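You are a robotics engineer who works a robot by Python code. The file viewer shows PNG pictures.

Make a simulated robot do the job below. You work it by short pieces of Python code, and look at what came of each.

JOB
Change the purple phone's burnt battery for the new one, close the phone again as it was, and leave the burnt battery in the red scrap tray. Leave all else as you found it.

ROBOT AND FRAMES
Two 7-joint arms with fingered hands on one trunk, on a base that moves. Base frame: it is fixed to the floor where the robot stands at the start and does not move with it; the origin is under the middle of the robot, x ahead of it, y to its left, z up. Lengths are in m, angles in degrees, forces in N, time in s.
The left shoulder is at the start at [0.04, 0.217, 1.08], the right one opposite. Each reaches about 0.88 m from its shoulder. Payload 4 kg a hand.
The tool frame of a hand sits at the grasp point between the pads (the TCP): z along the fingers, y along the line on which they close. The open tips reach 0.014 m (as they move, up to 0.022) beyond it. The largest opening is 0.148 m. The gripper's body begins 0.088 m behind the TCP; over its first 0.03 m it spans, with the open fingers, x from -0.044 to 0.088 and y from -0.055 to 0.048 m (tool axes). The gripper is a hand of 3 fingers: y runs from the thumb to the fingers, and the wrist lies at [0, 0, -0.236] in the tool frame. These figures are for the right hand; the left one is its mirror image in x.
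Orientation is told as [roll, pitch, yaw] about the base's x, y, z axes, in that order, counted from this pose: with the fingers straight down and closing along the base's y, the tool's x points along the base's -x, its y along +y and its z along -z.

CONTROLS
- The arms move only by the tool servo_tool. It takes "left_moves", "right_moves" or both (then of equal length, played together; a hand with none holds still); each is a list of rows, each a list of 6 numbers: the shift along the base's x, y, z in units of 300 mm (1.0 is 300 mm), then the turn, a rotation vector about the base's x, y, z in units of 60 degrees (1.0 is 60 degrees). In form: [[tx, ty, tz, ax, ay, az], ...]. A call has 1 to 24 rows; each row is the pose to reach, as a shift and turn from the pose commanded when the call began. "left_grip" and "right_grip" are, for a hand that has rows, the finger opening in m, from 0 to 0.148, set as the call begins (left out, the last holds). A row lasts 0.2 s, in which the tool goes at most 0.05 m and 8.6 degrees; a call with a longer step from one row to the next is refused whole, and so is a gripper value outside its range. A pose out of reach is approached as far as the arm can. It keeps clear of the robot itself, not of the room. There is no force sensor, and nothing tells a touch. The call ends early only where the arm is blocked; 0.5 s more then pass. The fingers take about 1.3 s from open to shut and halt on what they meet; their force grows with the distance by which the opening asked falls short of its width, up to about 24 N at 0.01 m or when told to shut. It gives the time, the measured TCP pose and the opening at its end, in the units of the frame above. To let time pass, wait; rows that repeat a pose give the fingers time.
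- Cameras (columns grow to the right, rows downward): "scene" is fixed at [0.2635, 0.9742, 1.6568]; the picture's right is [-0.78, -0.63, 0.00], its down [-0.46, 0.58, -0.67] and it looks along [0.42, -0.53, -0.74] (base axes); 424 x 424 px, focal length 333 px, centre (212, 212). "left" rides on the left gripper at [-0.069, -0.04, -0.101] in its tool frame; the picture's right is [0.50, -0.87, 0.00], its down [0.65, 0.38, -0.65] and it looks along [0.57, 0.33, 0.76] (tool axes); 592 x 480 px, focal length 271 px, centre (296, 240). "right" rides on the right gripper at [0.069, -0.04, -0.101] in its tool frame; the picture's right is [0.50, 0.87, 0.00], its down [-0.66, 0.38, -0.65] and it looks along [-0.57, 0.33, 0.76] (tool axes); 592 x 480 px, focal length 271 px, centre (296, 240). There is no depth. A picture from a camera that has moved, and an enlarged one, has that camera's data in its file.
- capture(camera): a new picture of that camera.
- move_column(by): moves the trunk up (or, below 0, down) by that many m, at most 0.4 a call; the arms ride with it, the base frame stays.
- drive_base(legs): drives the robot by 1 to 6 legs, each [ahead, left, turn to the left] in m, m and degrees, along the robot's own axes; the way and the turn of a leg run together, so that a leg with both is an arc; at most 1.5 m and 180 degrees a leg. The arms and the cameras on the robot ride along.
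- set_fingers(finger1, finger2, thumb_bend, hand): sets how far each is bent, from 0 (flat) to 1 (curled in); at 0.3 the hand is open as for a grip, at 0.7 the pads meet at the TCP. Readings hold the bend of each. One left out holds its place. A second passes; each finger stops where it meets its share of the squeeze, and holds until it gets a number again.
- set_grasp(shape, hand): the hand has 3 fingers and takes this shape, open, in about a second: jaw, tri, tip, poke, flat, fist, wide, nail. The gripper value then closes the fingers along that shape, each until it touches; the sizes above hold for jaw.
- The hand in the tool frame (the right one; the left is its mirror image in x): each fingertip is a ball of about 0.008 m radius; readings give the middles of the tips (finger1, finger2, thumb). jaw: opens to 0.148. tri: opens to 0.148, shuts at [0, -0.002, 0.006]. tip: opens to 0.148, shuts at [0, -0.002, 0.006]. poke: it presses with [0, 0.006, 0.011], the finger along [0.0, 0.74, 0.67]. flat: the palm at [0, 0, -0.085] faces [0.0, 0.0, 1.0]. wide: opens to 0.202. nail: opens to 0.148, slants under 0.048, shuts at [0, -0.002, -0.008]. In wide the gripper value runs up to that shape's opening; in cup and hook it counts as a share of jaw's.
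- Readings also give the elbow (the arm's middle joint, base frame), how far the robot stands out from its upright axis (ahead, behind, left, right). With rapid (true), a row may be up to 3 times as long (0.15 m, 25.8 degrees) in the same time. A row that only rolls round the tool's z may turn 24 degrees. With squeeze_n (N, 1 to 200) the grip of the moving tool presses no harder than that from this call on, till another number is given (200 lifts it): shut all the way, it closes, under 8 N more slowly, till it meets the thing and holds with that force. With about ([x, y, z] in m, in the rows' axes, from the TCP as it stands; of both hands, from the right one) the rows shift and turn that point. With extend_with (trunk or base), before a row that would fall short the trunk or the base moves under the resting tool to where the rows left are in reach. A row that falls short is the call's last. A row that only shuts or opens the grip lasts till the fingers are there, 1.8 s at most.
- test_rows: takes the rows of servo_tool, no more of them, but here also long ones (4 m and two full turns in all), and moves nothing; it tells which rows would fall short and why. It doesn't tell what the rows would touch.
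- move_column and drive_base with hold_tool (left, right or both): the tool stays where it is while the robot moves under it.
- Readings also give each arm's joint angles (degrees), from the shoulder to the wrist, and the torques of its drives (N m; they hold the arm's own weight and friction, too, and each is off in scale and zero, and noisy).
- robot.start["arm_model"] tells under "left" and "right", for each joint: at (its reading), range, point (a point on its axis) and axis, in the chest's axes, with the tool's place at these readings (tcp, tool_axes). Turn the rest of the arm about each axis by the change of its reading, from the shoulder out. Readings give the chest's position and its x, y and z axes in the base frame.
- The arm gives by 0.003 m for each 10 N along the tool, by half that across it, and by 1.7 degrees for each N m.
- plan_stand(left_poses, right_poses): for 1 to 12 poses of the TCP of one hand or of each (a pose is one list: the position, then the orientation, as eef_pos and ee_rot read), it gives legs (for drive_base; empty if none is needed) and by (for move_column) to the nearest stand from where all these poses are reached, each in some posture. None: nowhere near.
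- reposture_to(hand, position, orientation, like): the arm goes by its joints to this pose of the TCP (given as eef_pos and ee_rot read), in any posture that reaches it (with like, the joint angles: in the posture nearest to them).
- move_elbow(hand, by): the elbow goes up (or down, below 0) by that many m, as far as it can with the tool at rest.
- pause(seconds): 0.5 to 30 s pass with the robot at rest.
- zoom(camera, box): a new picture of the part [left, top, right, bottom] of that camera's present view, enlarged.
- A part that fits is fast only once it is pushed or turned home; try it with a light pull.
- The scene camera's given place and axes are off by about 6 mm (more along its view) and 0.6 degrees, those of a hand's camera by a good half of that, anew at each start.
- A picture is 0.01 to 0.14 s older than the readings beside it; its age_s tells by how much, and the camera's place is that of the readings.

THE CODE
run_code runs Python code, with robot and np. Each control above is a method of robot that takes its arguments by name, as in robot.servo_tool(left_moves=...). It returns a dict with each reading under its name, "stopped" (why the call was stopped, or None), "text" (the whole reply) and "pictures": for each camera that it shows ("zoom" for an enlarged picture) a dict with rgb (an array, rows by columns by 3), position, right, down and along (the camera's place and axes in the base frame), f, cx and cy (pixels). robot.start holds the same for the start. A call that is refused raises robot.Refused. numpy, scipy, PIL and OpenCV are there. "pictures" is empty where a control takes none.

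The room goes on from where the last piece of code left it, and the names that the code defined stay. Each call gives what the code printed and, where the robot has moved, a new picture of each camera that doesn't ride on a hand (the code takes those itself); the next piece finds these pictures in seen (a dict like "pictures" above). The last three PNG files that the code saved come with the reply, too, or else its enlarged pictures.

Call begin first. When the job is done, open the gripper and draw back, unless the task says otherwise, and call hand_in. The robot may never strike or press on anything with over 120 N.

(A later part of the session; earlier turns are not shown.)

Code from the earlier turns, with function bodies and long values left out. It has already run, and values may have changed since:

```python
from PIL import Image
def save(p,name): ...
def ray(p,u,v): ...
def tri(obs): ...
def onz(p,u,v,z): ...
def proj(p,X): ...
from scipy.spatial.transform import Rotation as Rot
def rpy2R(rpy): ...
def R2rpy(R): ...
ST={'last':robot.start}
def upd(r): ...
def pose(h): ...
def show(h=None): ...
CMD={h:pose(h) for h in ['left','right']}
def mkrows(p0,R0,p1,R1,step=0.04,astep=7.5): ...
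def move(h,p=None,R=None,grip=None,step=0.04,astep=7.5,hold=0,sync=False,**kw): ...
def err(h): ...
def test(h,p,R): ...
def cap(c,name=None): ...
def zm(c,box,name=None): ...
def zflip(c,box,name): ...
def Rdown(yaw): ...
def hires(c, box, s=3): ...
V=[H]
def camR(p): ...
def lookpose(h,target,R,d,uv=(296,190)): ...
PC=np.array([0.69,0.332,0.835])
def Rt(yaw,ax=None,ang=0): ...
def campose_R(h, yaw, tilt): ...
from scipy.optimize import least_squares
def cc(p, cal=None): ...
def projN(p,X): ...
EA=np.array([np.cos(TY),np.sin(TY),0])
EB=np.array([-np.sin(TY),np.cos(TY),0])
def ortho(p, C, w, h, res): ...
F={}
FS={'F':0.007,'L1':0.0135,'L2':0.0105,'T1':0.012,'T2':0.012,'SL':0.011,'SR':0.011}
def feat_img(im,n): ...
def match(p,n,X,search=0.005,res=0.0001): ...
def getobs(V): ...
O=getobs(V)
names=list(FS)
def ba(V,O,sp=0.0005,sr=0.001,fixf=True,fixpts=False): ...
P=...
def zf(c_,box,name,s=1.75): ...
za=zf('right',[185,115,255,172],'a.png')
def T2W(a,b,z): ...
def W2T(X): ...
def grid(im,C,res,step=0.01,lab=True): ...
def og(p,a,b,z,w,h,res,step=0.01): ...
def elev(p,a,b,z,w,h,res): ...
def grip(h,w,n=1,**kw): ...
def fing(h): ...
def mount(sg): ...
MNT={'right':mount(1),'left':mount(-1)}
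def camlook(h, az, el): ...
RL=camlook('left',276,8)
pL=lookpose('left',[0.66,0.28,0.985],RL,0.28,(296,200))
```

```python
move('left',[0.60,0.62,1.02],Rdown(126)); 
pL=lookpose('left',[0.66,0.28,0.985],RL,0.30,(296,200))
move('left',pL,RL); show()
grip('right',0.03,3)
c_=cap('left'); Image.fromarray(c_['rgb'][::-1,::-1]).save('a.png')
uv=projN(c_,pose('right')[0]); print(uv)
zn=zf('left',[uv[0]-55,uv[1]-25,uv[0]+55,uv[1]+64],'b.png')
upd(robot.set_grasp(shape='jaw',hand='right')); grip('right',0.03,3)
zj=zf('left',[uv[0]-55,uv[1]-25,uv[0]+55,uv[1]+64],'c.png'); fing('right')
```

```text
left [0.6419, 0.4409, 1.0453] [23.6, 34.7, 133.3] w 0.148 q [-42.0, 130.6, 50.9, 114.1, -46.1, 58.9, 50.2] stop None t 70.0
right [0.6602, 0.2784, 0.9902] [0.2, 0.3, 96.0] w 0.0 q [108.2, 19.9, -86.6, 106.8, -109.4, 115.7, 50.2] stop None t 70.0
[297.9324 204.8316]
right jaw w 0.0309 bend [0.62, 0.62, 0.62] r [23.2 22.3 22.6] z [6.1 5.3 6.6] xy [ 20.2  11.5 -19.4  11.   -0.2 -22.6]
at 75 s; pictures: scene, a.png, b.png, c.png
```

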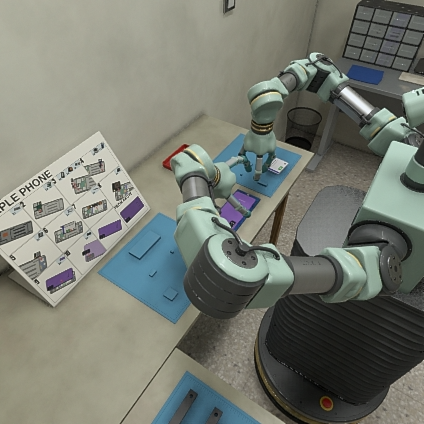

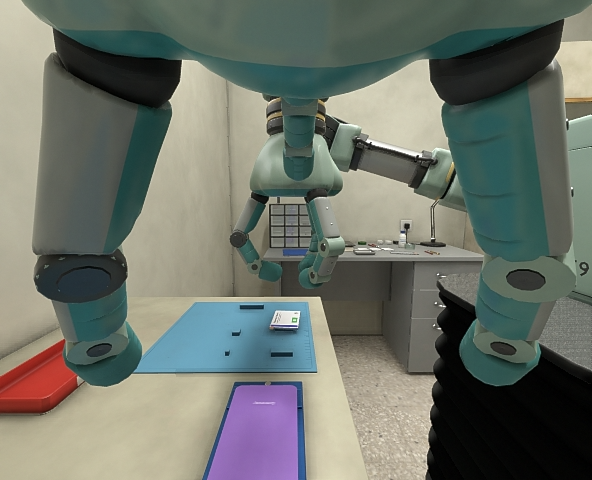

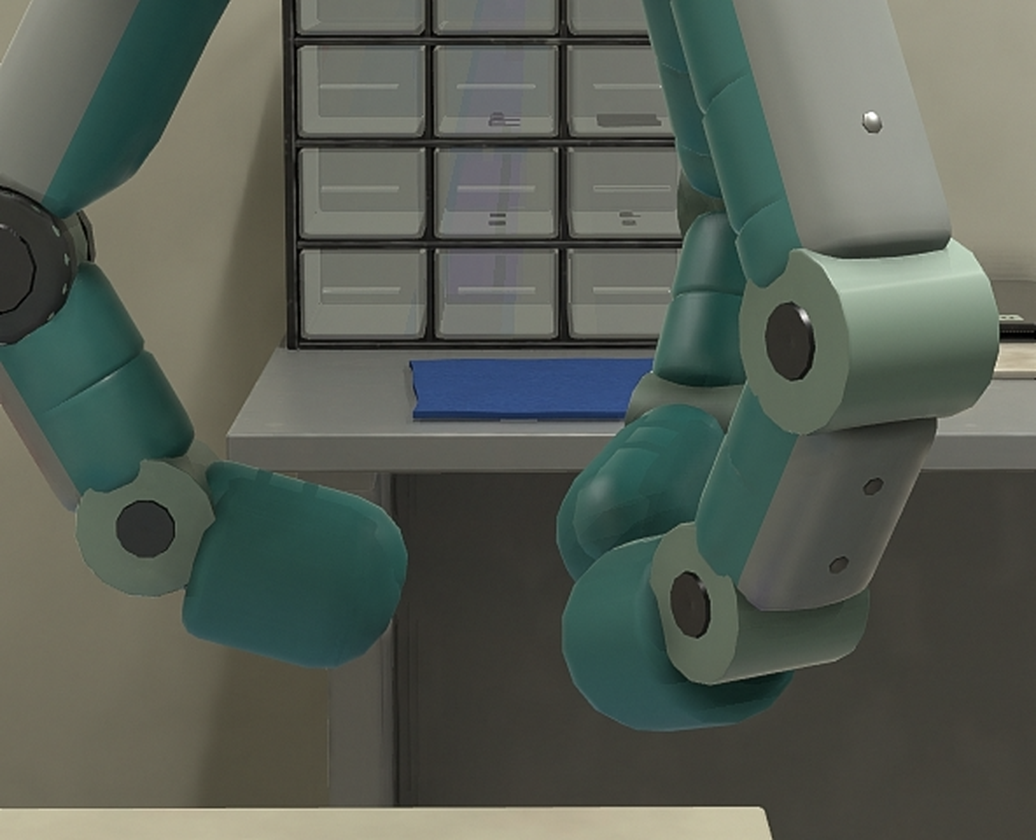

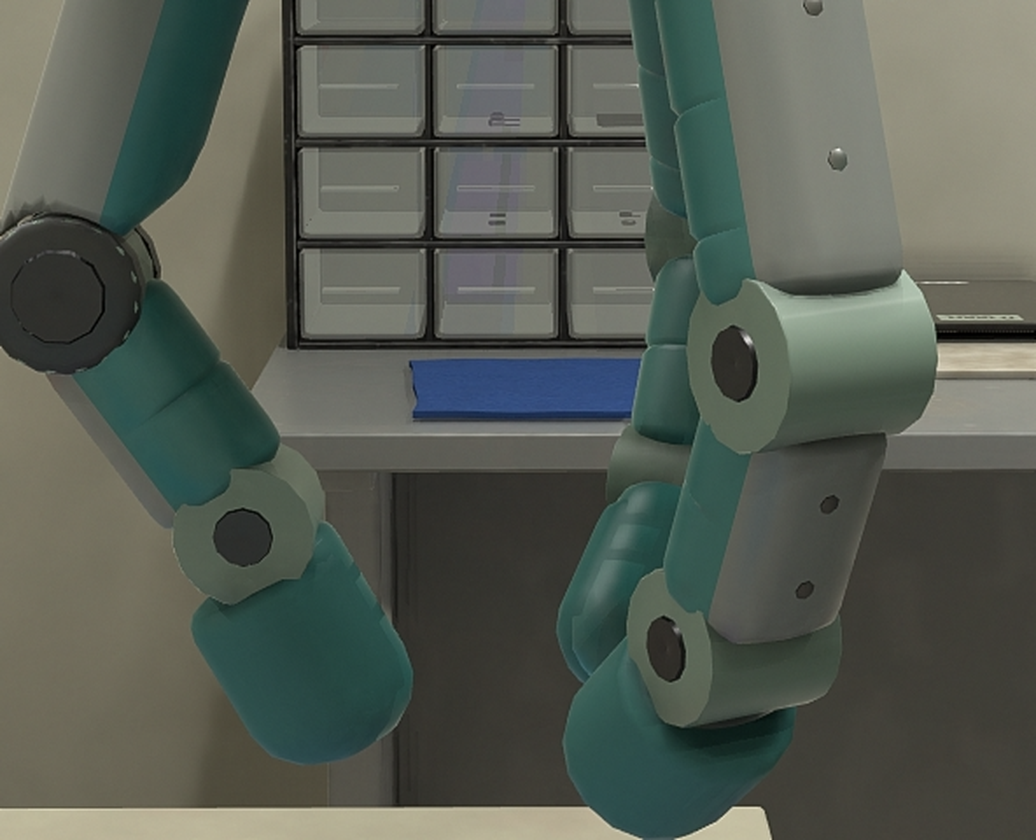

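```python
move('right',[0.62,0.0,1.0],Rdown(66),grip=0.148); show('right')
def wait(t=0.5): return upd(robot.pause(seconds=t))
VL=[]
for az,el,d in [(276,65,0.27),(320,49.2,0.25),(360,70,0.25),(276,40,0.25),(230,49.2,0.24),(186,49.2,0.24),(156,70,0.26),(156,49.2,0.22)]:
    R=camlook('left',az,el); p=lookpose('left',PC,R,d)
    r=move('left',p,R); wait(); show('left'); print(err('left'))
    if r['stopped']: break
    VL.append(hires('left',[148,50,444,290],4))
ims=[ortho(v,[0.69,0.332,F['F'][2]],0.22,0.11,0.0004) for v in VL]
if len(ims)%2: ims.append(ims[-1]*0)
Image.fromarray(np.vstack([np.hstack(ims[i:i+2]) for i in range(0,len(ims),2)])).save('a.png')
```

```text
right [0.6156, -0.0002, 0.9998] [0.3, -0.2, 66.0] w 0.1463 q [116.2, 65.9, -88.4, 127.2, -112.3, 129.5, 48.3] stop None t 78.4
left [0.6637, 0.3956, 1.0129] [6.9, 11.5, 126.8] w 0.148 q [-66.0, 146.2, 87.4, 108.4, -93.7, 97.1, 74.6] stop None t 81.6
(array([-24.3806,  45.0208,  35.4236]), array([-29.0172,  -2.9447,   0.1195]))
left [0.6305, 0.4083, 0.9852] [15.9, 24.8, 173.9] w 0.148 q [-52.1, 136.6, 68.5, 136.8, -106.1, 62.8, 151.6] stop None t 84.0
(array([-23.7793,  46.2834,  35.45  ]), array([-18.9304, -22.1861,   0.3736]))
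left [0.6474, 0.3912, 0.9903] [10.8, 13.9, -166.1] w 0.148 q [-65.8, 146.6, 88.1, 125.5, -111.1, 94.7, 160.4] stop None t 86.1
(array([-39.7315,  59.1668,  31.4602]), array([ -7.9582, -37.5422, -16.3693]))
left [0.6426, 0.4546, 0.9732] [20.9, 43.1, 115.1] w 0.148 q [-67.3, 123.6, 67.9, 110.1, -55.6, 66.4, 27.2] stop None t 89.6
(array([-40.701 ,  58.5453,  32.3859]), array([-37.738 ,  -5.0226, -17.9298]))
left [0.6694, 0.4323, 0.9739] [16.7, 36.6, 77.6] w 0.148 q [-66.0, 146.4, 62.2, 86.4, -58.1, 97.0, -16.1] stop None t 92.1
(array([-47.3679,  68.4509,  32.7789]), array([-32.5108,  22.8721,  -7.6362]))
left [0.6682, 0.4314, 0.9733] [16.8, 36.5, 77.2] w 0.148 q [-65.9, 146.5, 62.1, 86.3, -58.3, 97.4, -16.7] stop None t 93.0
(array([-63.1795,  95.0842,  32.1789]), array([-21.6372,  33.9883,  34.1724]))
left [0.6301, 0.4269, 1.004] [-5.8, 27.6, 35.2] w 0.148 q [-58.8, 144.4, 66.8, 99.9, -66.2, 94.9, -35.8] stop None t 94.9
(array([-64.0239,  96.7724,  35.2991]), array([-12.0242,  44.5593,  25.5867]))
left [0.6356, 0.4256, 0.9892] [-0.1, 30.5, 37.8] w 0.148 q [-66.1, 146.6, 73.0, 94.9, -72.7, 104.2, -36.2] stop None t 96.2
(array([-83.1594, 106.4409,  65.3366]), array([-11.6155,  28.6016,  31.0673]))
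at 96 s; pictures: scene, a.png
```

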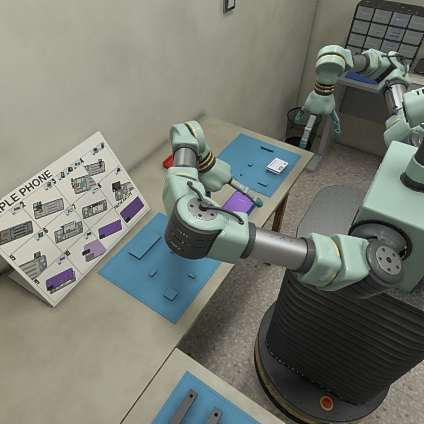

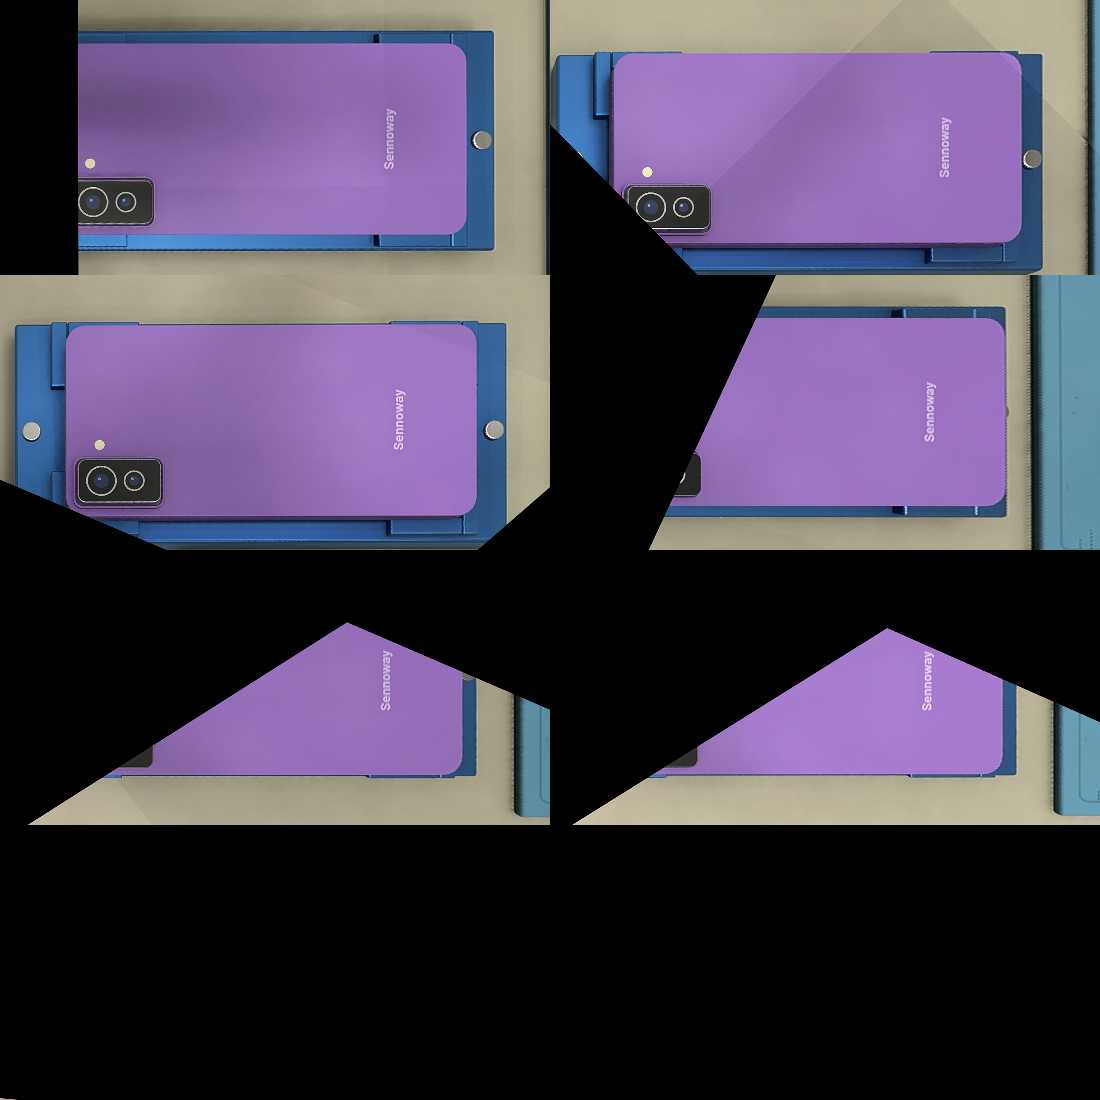

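```python
print(r['text'][:600]); print({k:v for k,v in r.items() if k not in ST['last'] })
AM=robot.start['arm_model']
def fk(h,q,r=None,allpts=False):
    m=AM[h]; r=r or ST['last']; R=np.eye(3); t=np.zeros(3); pts=[]
    for i in range(7):
        ax=np.array(m['axis'][i]); ax/=np.linalg.norm(ax); pt=np.array(m['point'][i])
        pts.append(R@pt+t)
        Ri=Rot.from_rotvec(ax*np.radians(q[i]-m['at'][i])).as_matrix(); t=t+R@(pt-Ri@pt); R=R@Ri
    C=np.array(r['chest axes']).T; c0=np.array(r['chest position'])
    if C[1,0]<0: C=C.T
    p=C@(R@np.array(m['tcp'])+t)+c0; Rr=C@R@np.array(m['tool_axes']).T
    if allpts: return p,Rr,np.array([C@x+c0 for x in pts])
    return p,Rr
for h in ['left','right']:
    p,R=fk(h,ST['last'][h+'_joint angles']); print(p,R2rpy(R)); show(h)
print(ST['last']['chest axes'],ST['last']['chest position'])
def iks(h,p,R,n=30,q0=None,seed=0):
    rg=np.array(AM[h]['range']); out=[]; rs=np.random.RandomState(seed)
    def res(q):
        pp,RR=fk(h,q); return np.concatenate([(pp-p)*1000,Rot.from_matrix(RR@R.T).as_rotvec(degrees=True)*5,0.3*((q-rg.mean(1))/(rg[:,1]-rg[:,0])*2)**3])
    for i in range(n):
        s=least_squares(res,np.clip(q0,rg[:,0]+1,rg[:,1]-1) if q0 is not None and i==0 else rs.uniform(rg[:,0],rg[:,1]),bounds=(rg[:,0],rg[:,1]),max_nfev=80)
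        if np.linalg.norm(s.fun[:6])<1: out.append((s.cost,s.x))
    out.sort(key=lambda x:x[0]); return out
for c_,q in iks('left',np.array([0.68,0.36,0.98]),Rdown(96),14): print(round(c_,3),np.round(q),fk('left',q,allpts=True)[2][3])
```

```text
time: 95.7
left_eef_pos: [0.6341, 0.4244, 0.9909]
left_ee_rot: [-0.2, 30.5, 37.8]
left_grip_width: 0.148
left_shape: jaw
left_bend: [0.3, 0.3, 0.3]
left_fingertips: [[-0.0705, 0.0401, 0.0059], [0.0707, 0.0412, 0.0061], [0.0, -0.0829, 0.006]]
left_joint angles: [-66.0, 146.4, 73.1, 95.2, -72.7, 104.1, -36.1]
left_joint torques: [15.59, 1.58, 6.39, -1.74, 0.46, 0.12, -0.23]
left_elbow: [0.5285, 0.6978, 1.206]
left hand out of reach, approached as far as the arm can: row 1 (row 1: joint 1, 2 at its end (1 is at the shoulder); short by 0.004 m and 1.0 degrees)
right_eef_pos: [0.6164, -0.0006, 1.00
{'left hand out of reach, approached as far as the arm can': 'row 1 (row 1: joint 1, 2 at its end (1 is at the shoulder); short by 0.004 m and 1.0 degrees)', "left joints allow a turn about the tool's z of": [130.0, -200.0]}
[0.6322 0.4221 0.992 ] [-0.179  30.4034 37.833 ]
left [0.6356, 0.4256, 0.9892] [-0.1, 30.5, 37.8] w 0.148 q [-66.1, 146.6, 73.0, 94.9, -72.7, 104.2, -36.2] stop None t 96.2
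[ 0.6123 -0.0025  1.0019] [ 0.2503 -0.3876 65.9286]
right [0.6164, -0.0007, 1.0003] [0.3, -0.2, 66.0] w 0.1463 q [115.8, 66.2, -88.4, 127.5, -112.3, 129.2, 48.6] stop None t 96.2
[[0.9931, 0.1169, -0.0042], [-0.1169, 0.9931, 0.0008], [0.0043, -0.0003, 1.0]] [0.2444, 0.2661, 1.0854]
0.011 [ 114.   20.  -99.  101. -100.  103.   46.] [0.5672 0.6153 1.2265]
0.011 [ 114.   20.  -99.  101. -100.  103.   46.] [0.5672 0.6153 1.2265]
0.029 [ 111.   20.  -94.  101.  144. -108.  -66.] [0.5729 0.6181 1.2101]
0.03 [ 106.   20.  -88.  101.  145. -116.  -61.] [0.5804 0.6195 1.1868]
at 96 s; pictures: none, as the robot has not moved
```

```python
class Short(Exception): pass
def move(h,p=None,R=None,grip=None,step=0.04,astep=7.5,hold=0,sync=False,soft=False,**kw):
    if sync: CMD[h]=pose(h)
    p0,R0=CMD[h]
    p1=p0 if p is None else np.array(p,float); R1=R0 if R is None else R
    dp,rv,n=mkrows(p0,R0,p1,R1,step,astep)
    done=0; r=None
    while done<n:
        m=min(24-hold,n-done)
        rows=[list(dp*(i+1)/n/0.3)+list(rv*(i+1)/n/60) for i in range(m)]
        if done+m>=n: rows+= [rows[-1]]*hold
        a={h+'_moves':[[float(x) for x in row] for row in rows]}
        if grip is not None and done==0: a[h+'_grip']=float(grip)
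        a.update(kw)
        r=upd(robot.servo_tool(**a)); done+=m
        CMD[h]=(p0+dp*done/n,Rot.from_rotvec(rv*done/n,degrees=True).as_matrix()@R0)
        ex={k:v for k,v in r.items() if k not in robot.start and 'joints allow' not in k}
        if ex: print('NOTE',ex)
        if r['stopped'] or any('reach' in k for k in ex):
            print('STOPPED',r['stopped']); CMD[h]=pose(h)
            if soft: return r
            raise Short()
    return r
CMD['left']=pose('left')
move('left',[0.58,0.56,1.10],Rdown(40),soft=True); show('left')
sol=iks('left',np.array([0.60,0.55,1.10]),Rdown(60),3,q0=np.array([114,20,-99,101,-100,103,46.])); print(sol[0])
r=upd(robot.reposture_to(hand='left',position=[0.60,0.55,1.10],orientation=[0,0,60],like=[float(x) for x in sol[0][1]])); print(r['text'])
CMD['left']=pose('left')
```

```text
left [0.5782, 0.5624, 1.1011] [-0.3, 0.2, 39.9] w 0.148 q [-33.2, 131.6, 63.1, 112.2, -89.0, 115.4, -38.7] stop None t 97.8
(np.float64(0.0217318607385459), array([ 132.1186,   47.6805,  -99.5984,  108.3896, -101.3558,  127.1446,  -20.0127]))
Traceback (most recent call last):
  File "code29", line 28, in <module>
    r=upd(robot.reposture_to(hand='left',position=[0.60,0.55,1.10],orientation=[0,0,60],like=[float(x) for x in sol[0][1]])); print(r['text'])
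          ~~~~~~~~~~~~~~~~~~^^^^^^^^^^^^^^^^^^^^^^^^^^^^^^^^^^^^^^^^^^^^^^^^^^^^^^^^^^^^^^^^^^^^^^^^^^^^^^^^^^^^^^^^^^^^^^^
Refused: it found no way there; nothing moved
at 98 s; pictures: scene
```

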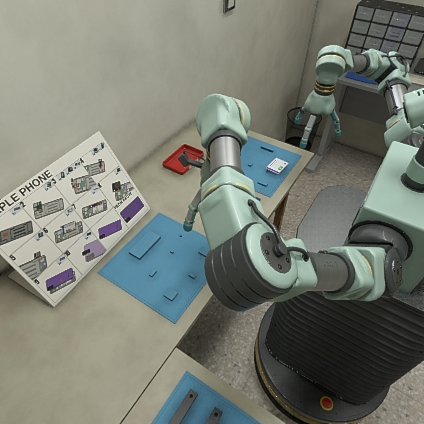

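```python
for q in ([-10,100,25,100,-90,105,-60],[50,90,-35,100,-90,105,-60],[110,75,-95,100,-90,105,-60],[-10,115,25,100,-90,105,-60]):
    p,R,pts=fk('left',q,allpts=True); print(q,p,R2rpy(R),'elbow',pts[3])
```

```text
[-10, 100, 25, 100, -90, 105, -60] [0.5733 0.7473 1.0122] [-23.6513  10.4413  51.4314] elbow [0.2527 0.8442 1.1573]
[50, 90, -35, 100, -90, 105, -60] [0.5673 0.7409 0.9742] [-30.859   17.379   51.4317] elbow [0.2409 0.8507 1.095 ]
[110, 75, -95, 100, -90, 105, -60] [0.6204 0.6663 0.9901] [-26.661   14.2293  38.474 ] elbow [0.3305 0.8409 1.127 ]
[-10, 115, 25, 100, -90, 105, -60] [0.5839 0.7442 1.0696] [-12.9747   0.1695  49.8129] elbow [0.2719 0.8142 1.2458]
at 98 s; pictures: none, as the robot has not moved
```

```python
upd(robot.move_column(by=0.12)); CMD={h:pose(h) for h in ['left','right']}; show()
move('left',[0.57,0.76,1.15],Rdown(50),soft=True); show('left'); print(ST['last']['left_elbow'])
sol=iks('left',np.array([0.60,0.72,1.15]),Rdown(50),3,q0=np.array([114,60,-99,101,-100,103,-40.])); print(sol[0])
try:
    r=upd(robot.reposture_to(hand='left',position=[0.60,0.72,1.15],orientation=[0,0,50],like=[float(x) for x in sol[0][1]])); print(r['text'])
except robot.Refused as e: print(e)
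CMD['left']=pose('left')
```

```text
left [0.5793, 0.5628, 1.2195] [-0.2, 0.1, 39.8] w 0.148 q [-33.5, 131.4, 63.3, 112.5, -89.2, 115.4, -38.5] stop None t 99.8
right [0.6159, 0.0005, 1.1188] [0.3, -0.2, 66.0] w 0.1463 q [115.6, 66.1, -88.6, 127.6, -112.3, 128.8, 48.8] stop None t 99.8
left [0.5691, 0.7589, 1.1468] [0.2, 0.1, 50.3] w 0.148 q [-25.3, 111.1, 41.3, 103.8, -110.2, 122.3, -61.3] stop None t 102.1
[0.2992, 0.8267, 1.3309]
(np.float64(0.014314144539577732), array([-23.5679, 124.2258,  29.3089, 102.1171, -91.1924, 102.6175, -52.3131]))
time: 103.5
left_eef_pos: [0.6, 0.7202, 1.1491]
left_ee_rot: [0.2, 0.1, 49.8]
left_grip_width: 0.148
left_shape: jaw
left_bend: [0.3, 0.3, 0.3]
left_fingertips: [[-0.0705, 0.0401, 0.0059], [0.0707, 0.0412, 0.0061], [0.0, -0.0829, 0.006]]
left_joint angles: [-22.1, 124.8, 27.6, 103.0, -90.0, 101.7, -52.1]
left_joint torques: [9.91, 9.96, 5.57, -2.67, 0.19, -0.26, -0.18]
left_elbow: [0.3283, 0.7884, 1.3993]
right_eef_pos: [0.6144, 0.0007, 1.12]
right_ee_rot: [0.2, -0.1, 66.0]
right_grip_width: 0.1463
right_shape: jaw
right_bend: [0.3, 0.3, 0.31]
right_fingertips: [[0.0722, 0.0406, 0.0058], [-0.0708, 0.0414, 0.004], [0.0001, -0.0819, 0.0057]]
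right_joint angles: [115.8, 66.2, -88.6, 127.6, -112.3, 129.0, 48.7]
right_joint torques: [10.86, -4.23, 4.28, -1.34, 0.01, -0.09, 0.02]
right_elbow: [0.5026, -0.2449, 1.2822]
trunk travel left (down, up): [-0.376, 0.13]
robot x, y, heading: [0.2387, 0.268, 6.5]
stands out: [0.518, 0.276, 0.589, 0.604]
chest position: [0.2433, 0.2672, 1.2055]
chest axes: [[0.9931, 0.117, -0.0032], [-0.117, 0.9931, -0.0005], [0.0031, 0.0009, 1.0]]
at 103 s; pictures: scene
```

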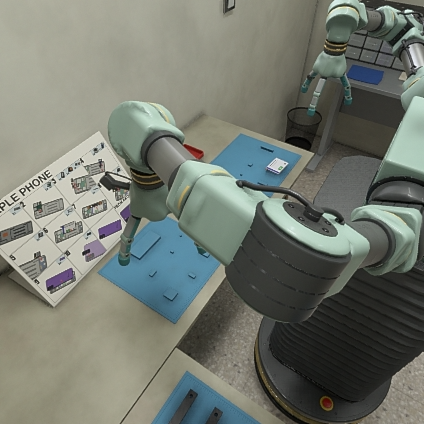

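```python
def ikn(h,p,R,q0,w=0.02):
    rg=np.array(AM[h]['range'])
    def res(q):
        pp,RR=fk(h,q); return np.concatenate([(pp-p)*1000,Rot.from_matrix(RR@R.T).as_rotvec(degrees=True)*5,w*(q-q0)])
    s=least_squares(res,np.clip(q0,rg[:,0]+1,rg[:,1]-1),bounds=(rg[:,0],rg[:,1])); return s.x,np.linalg.norm(s.fun[:6])
q,e=ikn('left',np.array([0.60,0.72,1.15]),Rdown(50),np.array([114,65,-99,101,-100,115,-40.])); print(q,e)
try:
    r=upd(robot.reposture_to(hand='left',position=[0.60,0.72,1.15],orientation=[0,0,50],like=[float(x) for x in q])); show()
except robot.Refused as e: print(e)
CMD['left']=pose('left')
```

```text
[ 131.5582   66.5307 -111.4681  102.3292 -117.5102  129.7159  -58.5453] 0.005629598566116132
left [0.5997, 0.7197, 1.1493] [-0.1, 0.1, 50.0] w 0.148 q [130.4, 67.1, -108.6, 103.1, -119.2, 132.3, -59.3] stop None t 109.4
right [0.6146, 0.0004, 1.1199] [0.3, -0.2, 66.0] w 0.1463 q [115.9, 66.1, -88.5, 127.4, -112.3, 129.2, 48.5] stop None t 109.4
at 109 s; pictures: scene
```

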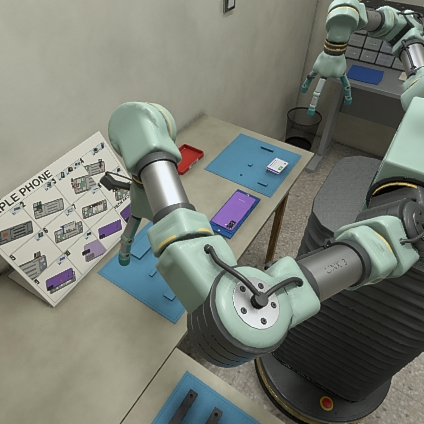

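```python
upd(robot.move_column(by=-0.07)); CMD={h:pose(h) for h in ['left','right']}
move('left',[0.66,0.42,1.02],Rdown(90)); show('left')
VL=[]
for az,el,d in [(276,65,0.27),(320,49.2,0.25),(276,40,0.25),(230,49.2,0.24),(230,75,0.28),(186,49.2,0.24),(156,70,0.26),(156,49.2,0.22)]:
    R=camlook('left',az,el); p=lookpose('left',PC,R,d)
    r=move('left',p,R); wait(); show('left'); print(err('left'))
    VL.append(hires('left',[148,50,444,290],4))
ims=[ortho(v,[0.69,0.332,F['F'][2]],0.22,0.11,0.0004) for v in VL]
if len(ims)%2: ims.append(ims[-1]*0)
Image.fromarray(np.vstack([np.hstack(ims[i:i+2]) for i in range(0,len(ims),2)])).save('a.png')
```

```text
left [0.661, 0.4214, 1.0186] [0.1, -0.1, 90.0] w 0.148 q [104.8, 30.1, -86.9, 110.1, -113.7, 117.2, 35.1] stop None t 113.4
left [0.6866, 0.3502, 0.9742] [-8.2, -13.6, 127.1] w 0.148 q [103.3, 8.8, -95.2, 95.1, -124.0, 126.8, 69.7] stop None t 115.7
(array([-1.4806, -0.3792, -3.2764]), array([ 0.0754, -0.135 ,  0.1001]))
left [0.653, 0.3627, 0.9492] [-0.1, -0.1, 169.9] w 0.148 q [88.6, 21.2, -78.3, 111.8, -131.6, 125.8, 119.6] stop None t 118.2
(array([-1.2793,  0.6834, -0.55  ]), array([ 0.1292,  0.0968, -0.1008]))
left [0.684, 0.3982, 0.9386] [4.6, 7.9, 126.4] w 0.148 q [87.9, 31.0, -79.9, 109.6, -122.3, 109.6, 72.7] stop None t 120.5
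(array([ 0.699 ,  2.1453, -2.2141]), array([0.0854, 0.0131, 0.0811]))
left [0.7174, 0.3634, 0.9397] [0.1, 0.0, 79.9] w 0.148 q [97.0, 18.9, -92.4, 96.9, -118.1, 108.2, 26.3] stop None t 122.9
(array([ 0.6321, -0.4491, -1.4211]), array([ 0.0332,  0.0852, -0.1007]))
left [0.6864, 0.328, 0.99] [-13.5, -22.3, 82.7] w 0.148 q [110.7, 4.1, -100.3, 106.8, -128.5, 119.4, 42.4] stop None t 124.8
(array([-0.0568,  0.2742,  1.4764]), array([0.182 , 0.0481, 0.0618]))
left [0.7319, 0.3383, 0.94] [0.3, 0.1, 36.0] w 0.148 q [100.8, 13.9, -97.9, 90.8, -111.4, 102.1, -16.8] stop None t 127.3
(array([ 0.5205,  1.9842, -1.1211]), array([ 0.1861,  0.2367, -0.001 ]))
left [0.6938, 0.3284, 0.9678] [-10.5, -17.9, 7.7] w 0.148 q [104.0, 23.0, -96.1, 119.8, -124.9, 89.4, -17.9] stop None t 129.4
(array([-0.3239, -1.7276, -0.9009]), array([0.2302, 0.0239, 0.0779]))
left [0.7191, 0.3197, 0.9242] [0.1, 0.2, 5.9] w 0.148 q [101.4, 11.8, -101.6, 93.0, -108.5, 96.4, -40.8] stop None t 131.1
(array([0.3406, 0.5409, 0.3366]), array([ 0.0703,  0.1905, -0.1009]))
at 131 s; pictures: scene, a.png
```

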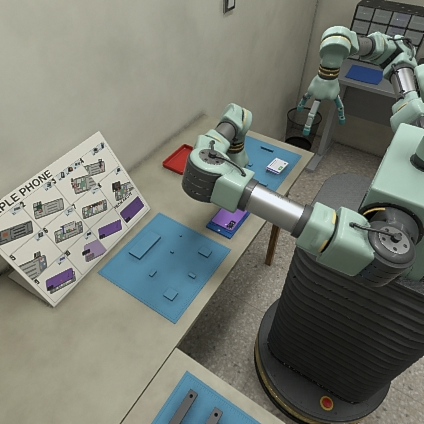

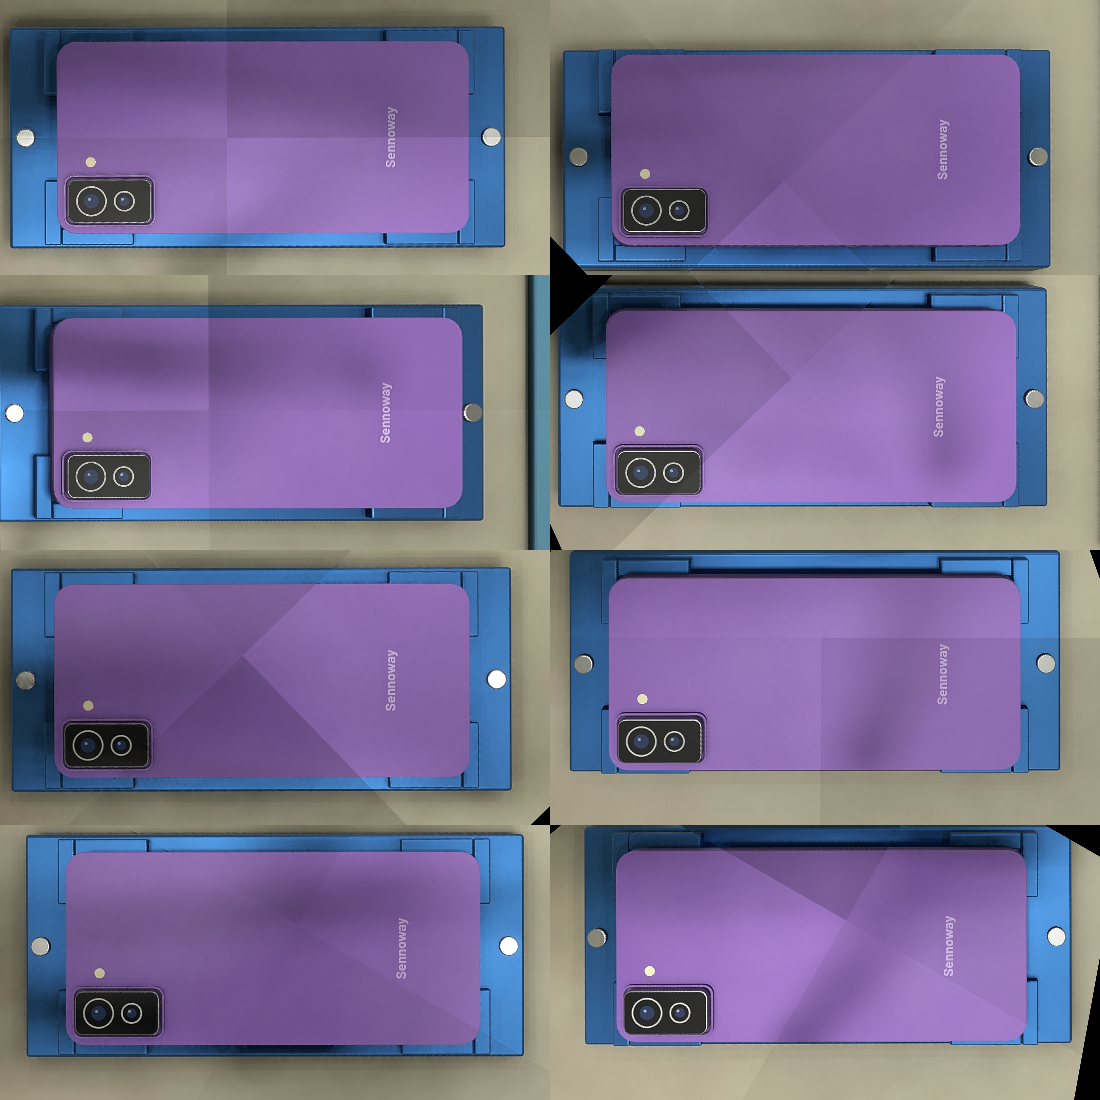

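```python
mo=np.array([v['tool'][1].T@(v['position']-v['tool'][0]) for v in VL]); print(mo.mean(0),mo.std(0))
def fuse(p):
    # replace camera pose by the mean of both readings (nominal mount)
    if p.get('fused') or 'cam' not in p: return p
    mp,mR=MNT[p['cam']]; tp,tR=p['tool']
    pos2=tp+tR@mp; R2=tR@mR
    if np.linalg.norm(pos2-p['position'])<0.005:
        Rm=Rot.from_matrix(np.array([R2,camR(p)])).mean().as_matrix()
        p['position']=(pos2+np.array(p['position']))/2; p['right'],p['down'],p['along']=Rm.T
    p['fused']=True; return p
OL=[]
for k,v in enumerate(VL):
    for n in FS:
        uv,s=match(v,n,F[n],search=0.008)
        if s>0.75 and 30<uv[0]<v['rgb'].shape[1]-30 and 30<uv[1]<v['rgb'].shape[0]-30: OL.append((k+len(V),n,uv,s))
print(len(OL))
VA=[fuse(v) for v in V+VL]; OA=O+OL
def ba2(V,O,sp=0.00045,sr=0.001):
    n3=3*len(names)
    def un(x): return {'right':x[:7],'left':x[7:14]},x[14:14+n3].reshape(-1,3),x[14+n3:].reshape(-1,6)
    def res(x,raw=False):
        c,P,D=un(x); out=[]; cams=[]
        for k,v in enumerate(V):
            q=cc(v,c[v['cam']]); q['position']=q['position']+D[k,:3]; Rr=Rot.from_rotvec(D[k,3:]).as_matrix()
            for a_ in ('right','down','along'): q[a_]=Rr@q[a_]
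            cams.append(q)
        for k,n,uv,s in O: out+=list((projN(cams[k],P[names.index(n)])-uv)/(0.5 if n[0]=='S' else 0.2))
        if raw: return np.array(out)
        out+=list((D[:,:3]/sp).ravel())+list((D[:,3:]/sr).ravel())
        for h in c: out+=list(c[h][:3]/0.004)+list(c[h][3:6]/0.007)+[c[h][6]/1e-5]
        return np.array(out)
    x0=np.concatenate([np.zeros(14),np.array([F[n] for n in names]).ravel(),np.zeros(6*len(V))])
    s=least_squares(res,x0,x_scale=1e-3,loss='linear'); c,P,D=un(s.x)
    sd=np.sqrt(np.diag(np.linalg.inv(s.jac.T@s.jac)))
    print('rms',np.sqrt(np.mean(res(s.x,True)**2)))
    for h in c: print(h,c[h][:3]*1000,np.degrees(c[h][3:6]))
    print(sd[:17]*1000)
    return c,P,D
c2,P2,D2=ba2(VA,OA)
print((P2-P)*1000); print(np.hstack([D2[:,:3]*1000,np.degrees(D2[:,3:])]))
```

```text
[-0.0682 -0.0392 -0.1012] [0.0006 0.0007 0.001 ]
50
rms 0.20640853742090748
right [ 1.0739 -0.554   3.6181] [ 0.0286 -0.0722  0.1478]
left [ 1.7476  4.271  -0.9956] [-0.0945  0.0474  0.0977]
[0.3437 0.467  0.9776 1.1687 1.5519 1.8947 0.01   0.397  0.4914 1.0049 1.1491 1.7138 1.8908 0.01   0.2201 0.3123 0.5661]
[[ 0.3271 -0.8368  0.0852]
 [ 0.4717 -0.8143  0.07  ]
 [ 0.4558 -0.6866  0.0658]
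 [ 0.1441  0.3058  0.0178]
 [ 0.0376  0.2953  0.0081]
 [ 0.2789 -1.1582  0.2389]
 [ 0.0345  0.7013  0.0687]]
[[ 0.1592  0.3371  0.0342  0.0078 -0.0121 -0.0096]
 [-0.1874 -0.0959  0.5403  0.0334  0.0104 -0.0334]
 [ 0.0993  0.3984  0.1276  0.0396 -0.003   0.0349]
 [-0.6209 -0.0291  0.3372 -0.0152  0.0345 -0.0273]
 [-0.3067 -0.3492  0.0895 -0.0341  0.0221 -0.04  ]
 [ 0.4219 -0.2817 -0.4178 -0.0274 -0.036   0.0569]
 [ 0.4719 -0.6331  0.02   -0.028  -0.0321 -0.0096]
 [ 0.4433  0.2048 -0.2594  0.0002 -0.0324  0.0429]
 [-0.4015 -0.375  -0.0971 -0.0159  0.0248 -0.0182]
 [-0.0514  0.1999 -0.4272  0.0169  0.0302  0.0183]
 [-0.1618  0.5823  0.7432  0.0106  0.0105 -0.0106]
 [ 0.3803  0.2829  0.6421 -0.0268 -0.0378  0.0343]
 [-0.3198 -0.3618  0.2199 -0.0031  0.0249  0.0008]
 [ 0.0615  0.2108 -0.1319  0.0193 -0.006   0.0376]
 [-0.1724  0.0031 -0.6736  0.0082  0.0112 -0.0289]
 [ 0.3359 -0.6499  0.2357 -0.0604 -0.0186 -0.0052]
 [ 0.0019  0.7525 -0.2247  0.0448  0.0003 -0.0234]
 [-0.1533 -0.1958 -0.7582 -0.0129 -0.0178  0.0089]]
at 131 s; pictures: none, as the robot has not moved
```

```python
CAL={h:c2[h].copy() for h in c2}
for k,v in enumerate(VA): v['dd']=D2[k]
for n,X in zip(names,P2): F[n]=X; print(n,W2T(X)*1000)
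def hi(c,box=(148,50,444,290),s=4): return fuse(hires(c,box,s))
MC=np.array([0.75,0.59,0.825]); VM=[]
move('left',[0.70,0.40,1.0],Rdown(30))
for az,el,d in [(186,60,0.30),(276,55,0.30)]:
    R=camlook('left',az,el); p=lookpose('left',MC,R,d,(296,170)); print(p)
    r=move('left',p,R); wait(); show('left'); print(err('left'))
    VM.append(hi('left',(99,0,493,320),3))
print(W2T(MC))
Image.fromarray(np.hstack([og(v,0.085,0.25,0.831,0.30,0.30,0.0004,0.02) for v in VM])).save('a.png')
```

```text
F [ -8.5599  71.2946 839.3137]
L1 [-24.1864  70.7794 841.5267]
L2 [-24.0694  57.5955 841.5301]
T1 [ -5.3142 -50.7336 839.4093]
T2 [  7.1587 -50.9595 839.4088]
SL [  1.4697  98.3718 831.5806]
SR [  1.4331 -96.0041 831.6177]
[0.7709 0.5922 0.9999]
left [0.7692, 0.5929, 0.9995] [-5.2, -9.2, 36.1] w 0.148 q [110.5, 43.9, -104.3, 93.8, -113.8, 98.8, -42.7] stop None t 135.0
(array([-1.664 ,  0.7405, -0.4279]), array([ 0.1176,  0.2367, -0.3061]))
[0.7463 0.6259 0.9974]
left [0.7463, 0.6264, 0.997] [-2.6, -5.3, 126.2] w 0.148 q [107.9, 42.3, -101.7, 86.2, -120.7, 117.4, 32.3] stop None t 138.9
(array([ 0.0448,  0.453 , -0.4341]), array([0.0652, 0.4142, 0.0994]))
[0.0866 0.2503 0.825 ]
at 139 s; pictures: scene, a.png
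```

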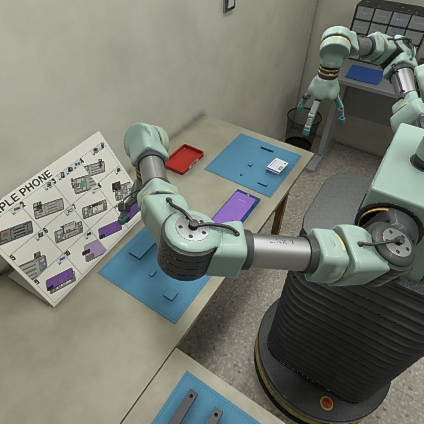

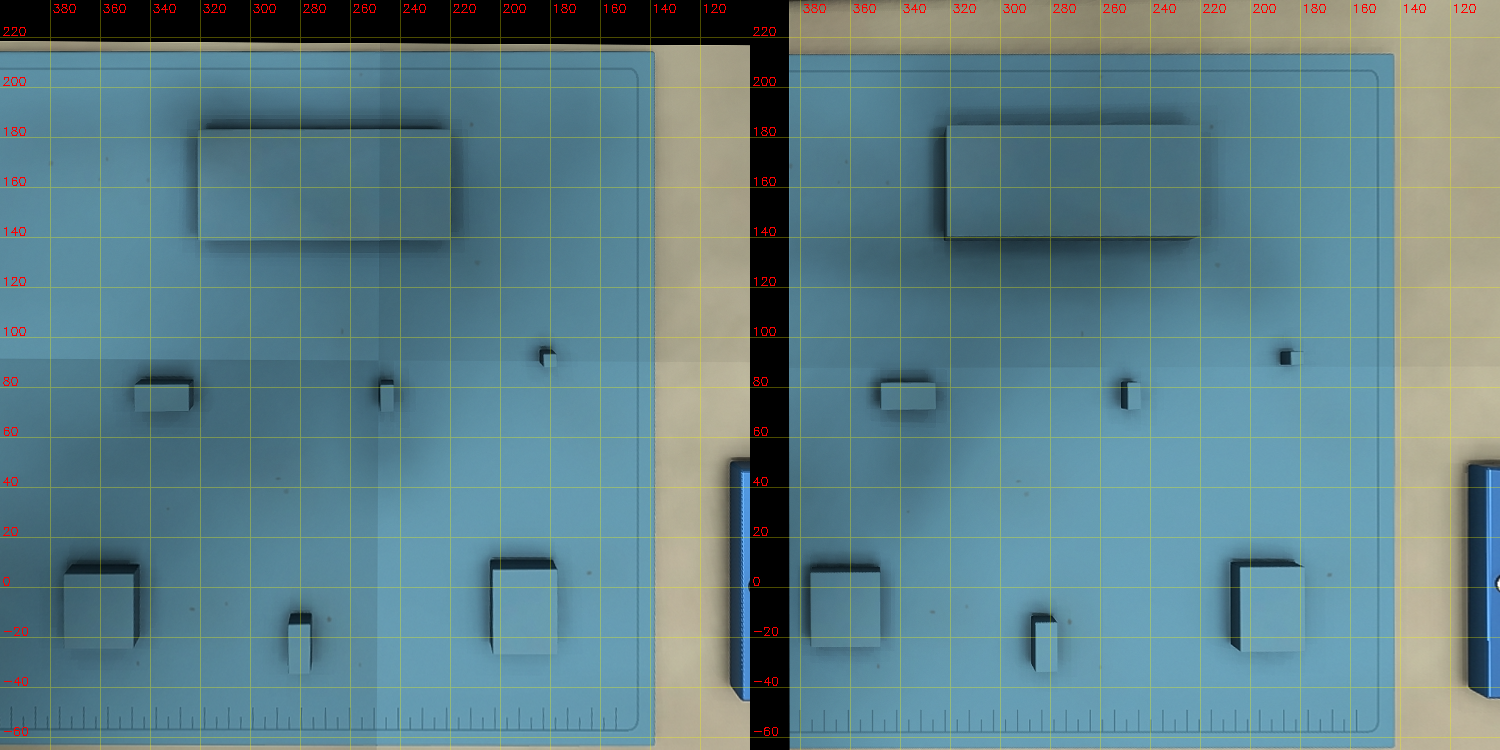

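```python
def opx(p,a,b,z,w,h,res,u,v):
    X=T2W(a,b,z)-(u*res-w/2)*EB-(v*res-h/2)*EA; return (cc(p),*projN(p,X))
def otri(ps,args,uvs):
    X,e=tri([opx(p,*args,*uv) for p,uv in zip(ps,uvs)]); return np.round(W2T(X)*1000,1),np.round(np.array(e)*1000,2)
args=(0.085,0.25,0.831,0.30,0.30,0.0004)
for n,uvs in {'big1':[(199,130),(197,126)],'big3':[(451,239),(449,236)],'sqA1':[(493,570),(490,567)],'sqA3':[(557,654),(554,651)],'sqB1':[(65,574),(61,572)],'sqB3':[(133,648),(130,646)],'mat':[(655,52),(644,54)],'speck':[(589,573),(580,575)]}.items():
    print(n,otri(VM,args,uvs))
```

```text
big1 (array([183.6, 320.8, 831.6]), array([0.86, 0.86]))
big3 (array([140. , 220. , 831.2]), array([0.72, 0.72]))
sqA1 (array([  7.4, 203.1, 830.4]), array([0.73, 0.73]))
sqA3 (array([-26.3, 177.4, 830.4]), array([0.68, 0.68]))
sqB1 (array([  4.9, 375.4, 828.7]), array([0.77, 0.77]))
sqB3 (array([-24.6, 347.6, 829.4]), array([0.63, 0.63]))
mat (array([216.6, 135.2, 822.3]), array([0.95, 0.95]))
speck (array([  2.2, 162.5, 823.5]), array([0.56, 0.56]))
at 139 s; pictures: none, as the robot has not moved
```

```python
move('left',[0.68,0.52,1.0],Rdown(150))
MR=np.array([0.77,0.07,0.825]); VR=[]
for az,el,d in [(96,55,0.30),(186,60,0.30),(36,49.2,0.30)]:
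    R=camlook('right',az,el); p=lookpose('right',MR,R,d,(296,170)); print(p)
    r=move('right',p,R); wait(); show('right'); print(err('right'))
    VR.append(hi('right',(99,0,493,320),3))
print(W2T(MR))
argsR=(0.07,-0.27,0.831,0.30,0.30,0.0004)
Image.fromarray(np.hstack([og(v,*argsR,0.02) for v in VR[:2]])).save('a.png')
Image.fromarray(VR[2]['rgb'][::-1,::-1]).save('b.png')
```

```text
[0.7738 0.0341 0.9974]
right [0.7767, 0.0315, 0.9971] [-2.9, 5.3, 65.9] w 0.1463 q [107.0, 47.1, -97.5, 97.7, -123.6, 121.3, 38.8] stop None t 142.3
(array([ 2.8892, -2.5599, -0.3341]), array([-0.2723,  0.1188,  0.0276]))
[0.7909 0.0722 0.9999]
right [0.7914, 0.0712, 0.9989] [-5.6, 9.5, 155.3] w 0.1463 q [110.3, 48.1, -101.4, 104.6, -116.9, 101.5, -35.0] stop None t 146.1
(array([ 0.543 , -1.0255, -1.0279]), array([ 0.0711, -0.2291, -0.2291]))
[0.7268 0.0386 0.9929]
right [0.7267, 0.0378, 0.9931] [-0.2, 0.0, 5.7] w 0.1463 q [97.3, 53.7, -82.0, 109.4, -126.6, 126.9, 102.7] stop None t 151.4
(array([-0.1325, -0.7959,  0.201 ]), array([-0.211 , -0.0037, -0.2993]))
[ 0.0522 -0.2689  0.825 ]
at 151 s; pictures: scene, a.png, b.png
```

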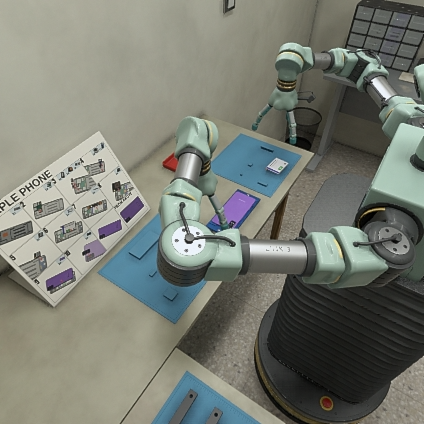

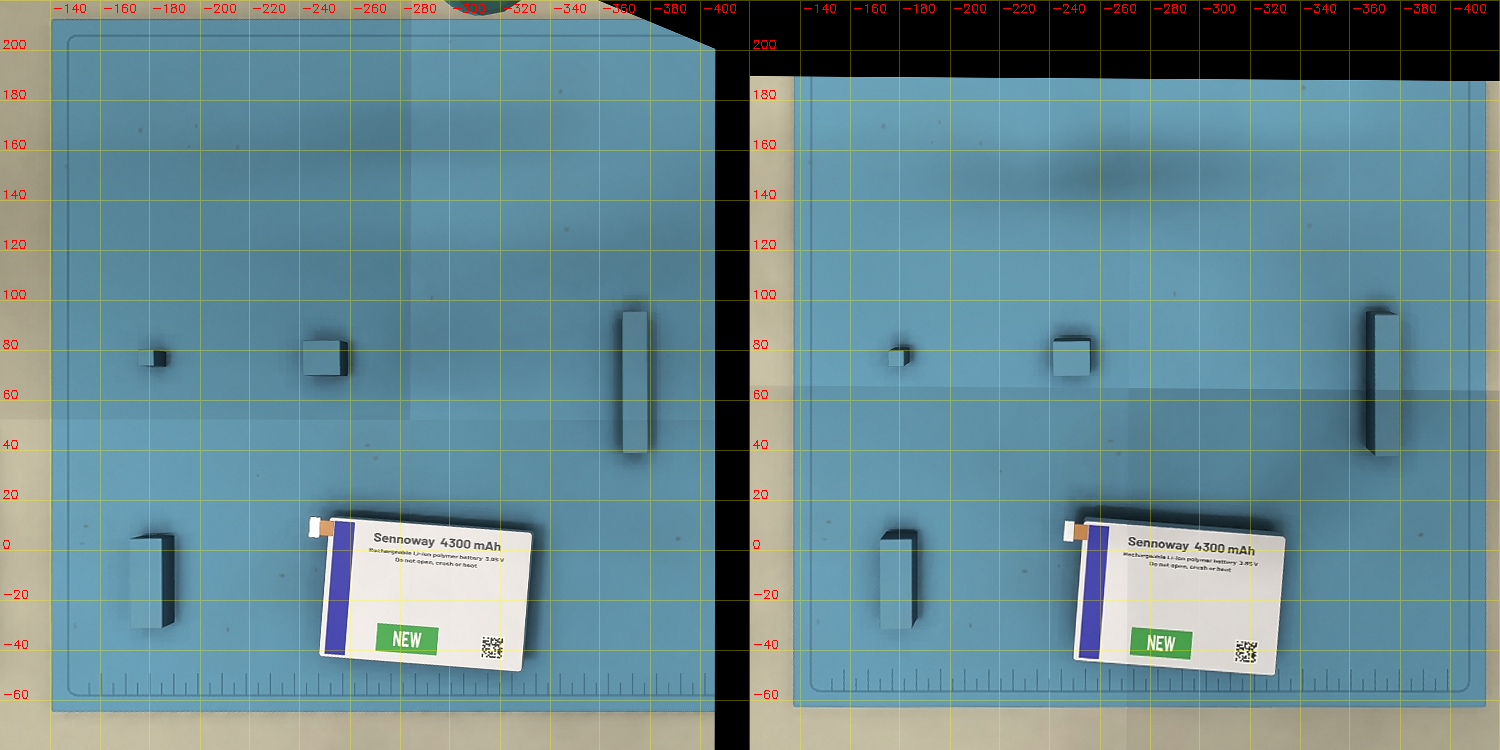

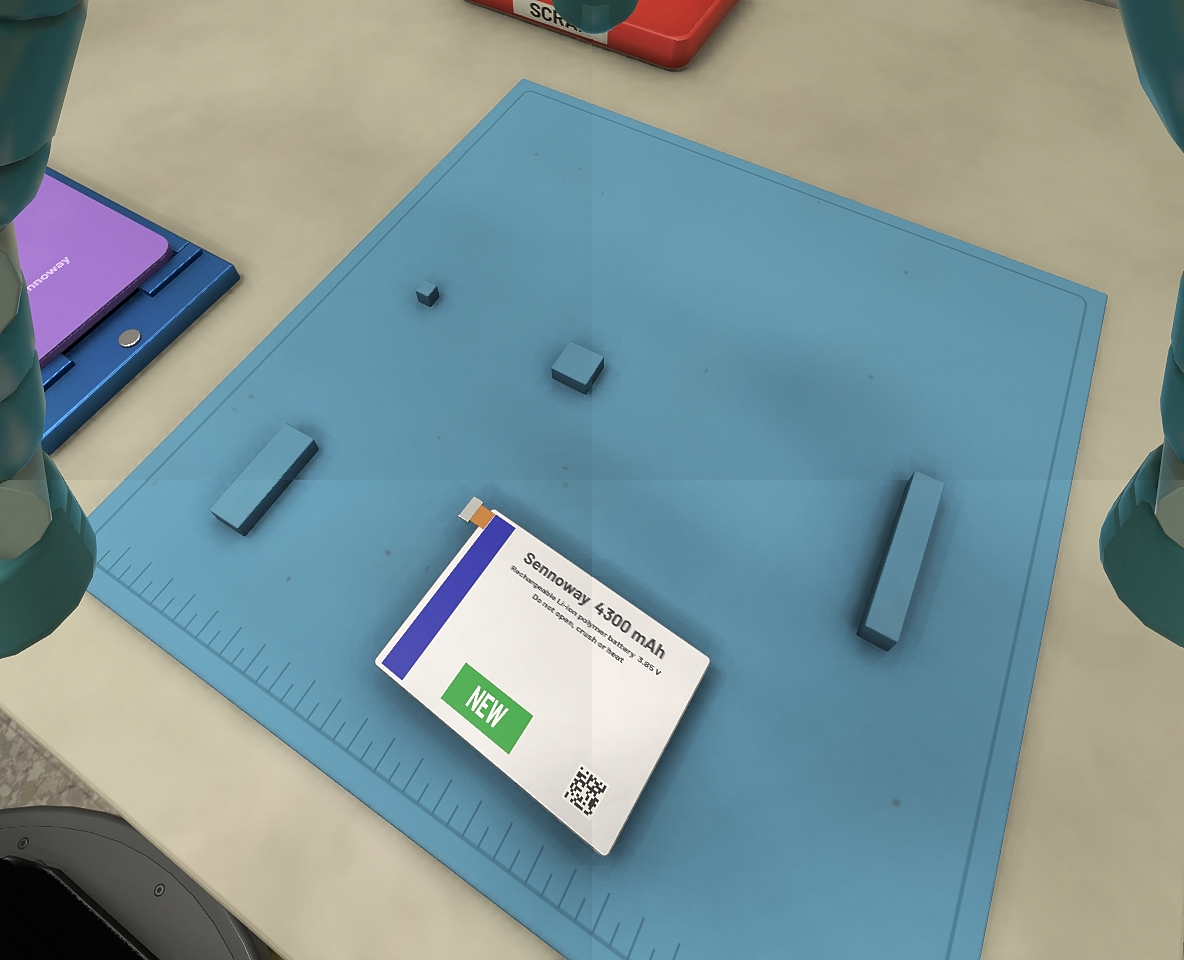

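```python
def campose(h,pos,az,el):
    R=camlook(h,az,el); return np.array(pos)-R@MNT[h][0],R
pO,RO=campose('right',T2W(0.001,-0.28,0.885),96,-4); print(W2T(pO),R2rpy(RO))
q,e=ikn('right',pO,RO,np.array(ST['last']['right_joint angles'])); print(q,e,[W2T(x) for x in fk('right',q,allpts=True)[2][[3,5]]])
move('right',T2W(0,-0.2,1.0),Rdown(66),grip=0.0)
print(test('right',pO+[0,0,0.06],RO))
```

```text
[ 0.001  -0.1514  0.8883] [ 33.7778 -43.9186  52.0409]
[ 49.7201  53.5825 -52.7963 106.3809 -91.4754  73.7642  46.5557] 0.0158506229087016 [array([-0.2164, -0.5126,  0.9974]), array([ 0.001 , -0.3402,  1.0294])]
every row is in reach
right fingertips at the last pose, as now bent (base frame): [[0.668, 0.167, 0.926], [0.704, 0.21, 0.976], [0.749, 0.175, 0.925]]
at 154 s; pictures: scene
```

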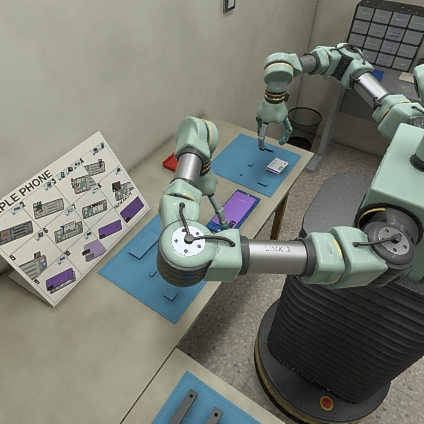

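```python
grip('right',0.0,4)
move('right',pO+[0,0,0.06],RO); move('right',pO,RO); wait(); show('right'); print(err('right'))
move('left',T2W(0.0012,0.039,0.90),Rdown(186),grip=0.112,hold=3); wait(); show('left'); print(err('left')); fing('left')
o=cap('right'); Image.fromarray(o['rgb'][::-1,::-1]).save('a.png')
l=cap('left'); Image.fromarray(l['rgb'][::-1,::-1]).save('b.png')
```

```text
right [0.7069, 0.1805, 0.8874] [33.8, -43.6, 52.0] w 0.0001 q [54.4, 56.1, -59.9, 107.6, -87.0, 68.8, 47.3] stop None t 161.1
(array([ 0.0456, -1.0258, -0.9278]), array([-0.2412,  0.2087, -0.0255]))
left [0.6875, 0.3716, 0.8977] [0.0, -0.2, -174.1] w 0.1078 q [85.2, 21.8, -83.4, 105.4, -132.9, 117.9, 132.7] stop None t 163.4
(array([ 0.3832,  0.6882, -2.3   ]), array([-0.0207,  0.1989, -0.1   ]))
left jaw w 0.1078 bend [0.4, 0.4, 0.41] r [63.4 63.5 63.6] z [6.  6.6 4.9] xy [-54.8  31.9  55.1  31.5  -0.4 -63.6]
at 163 s; pictures: scene, a.png, b.png
```

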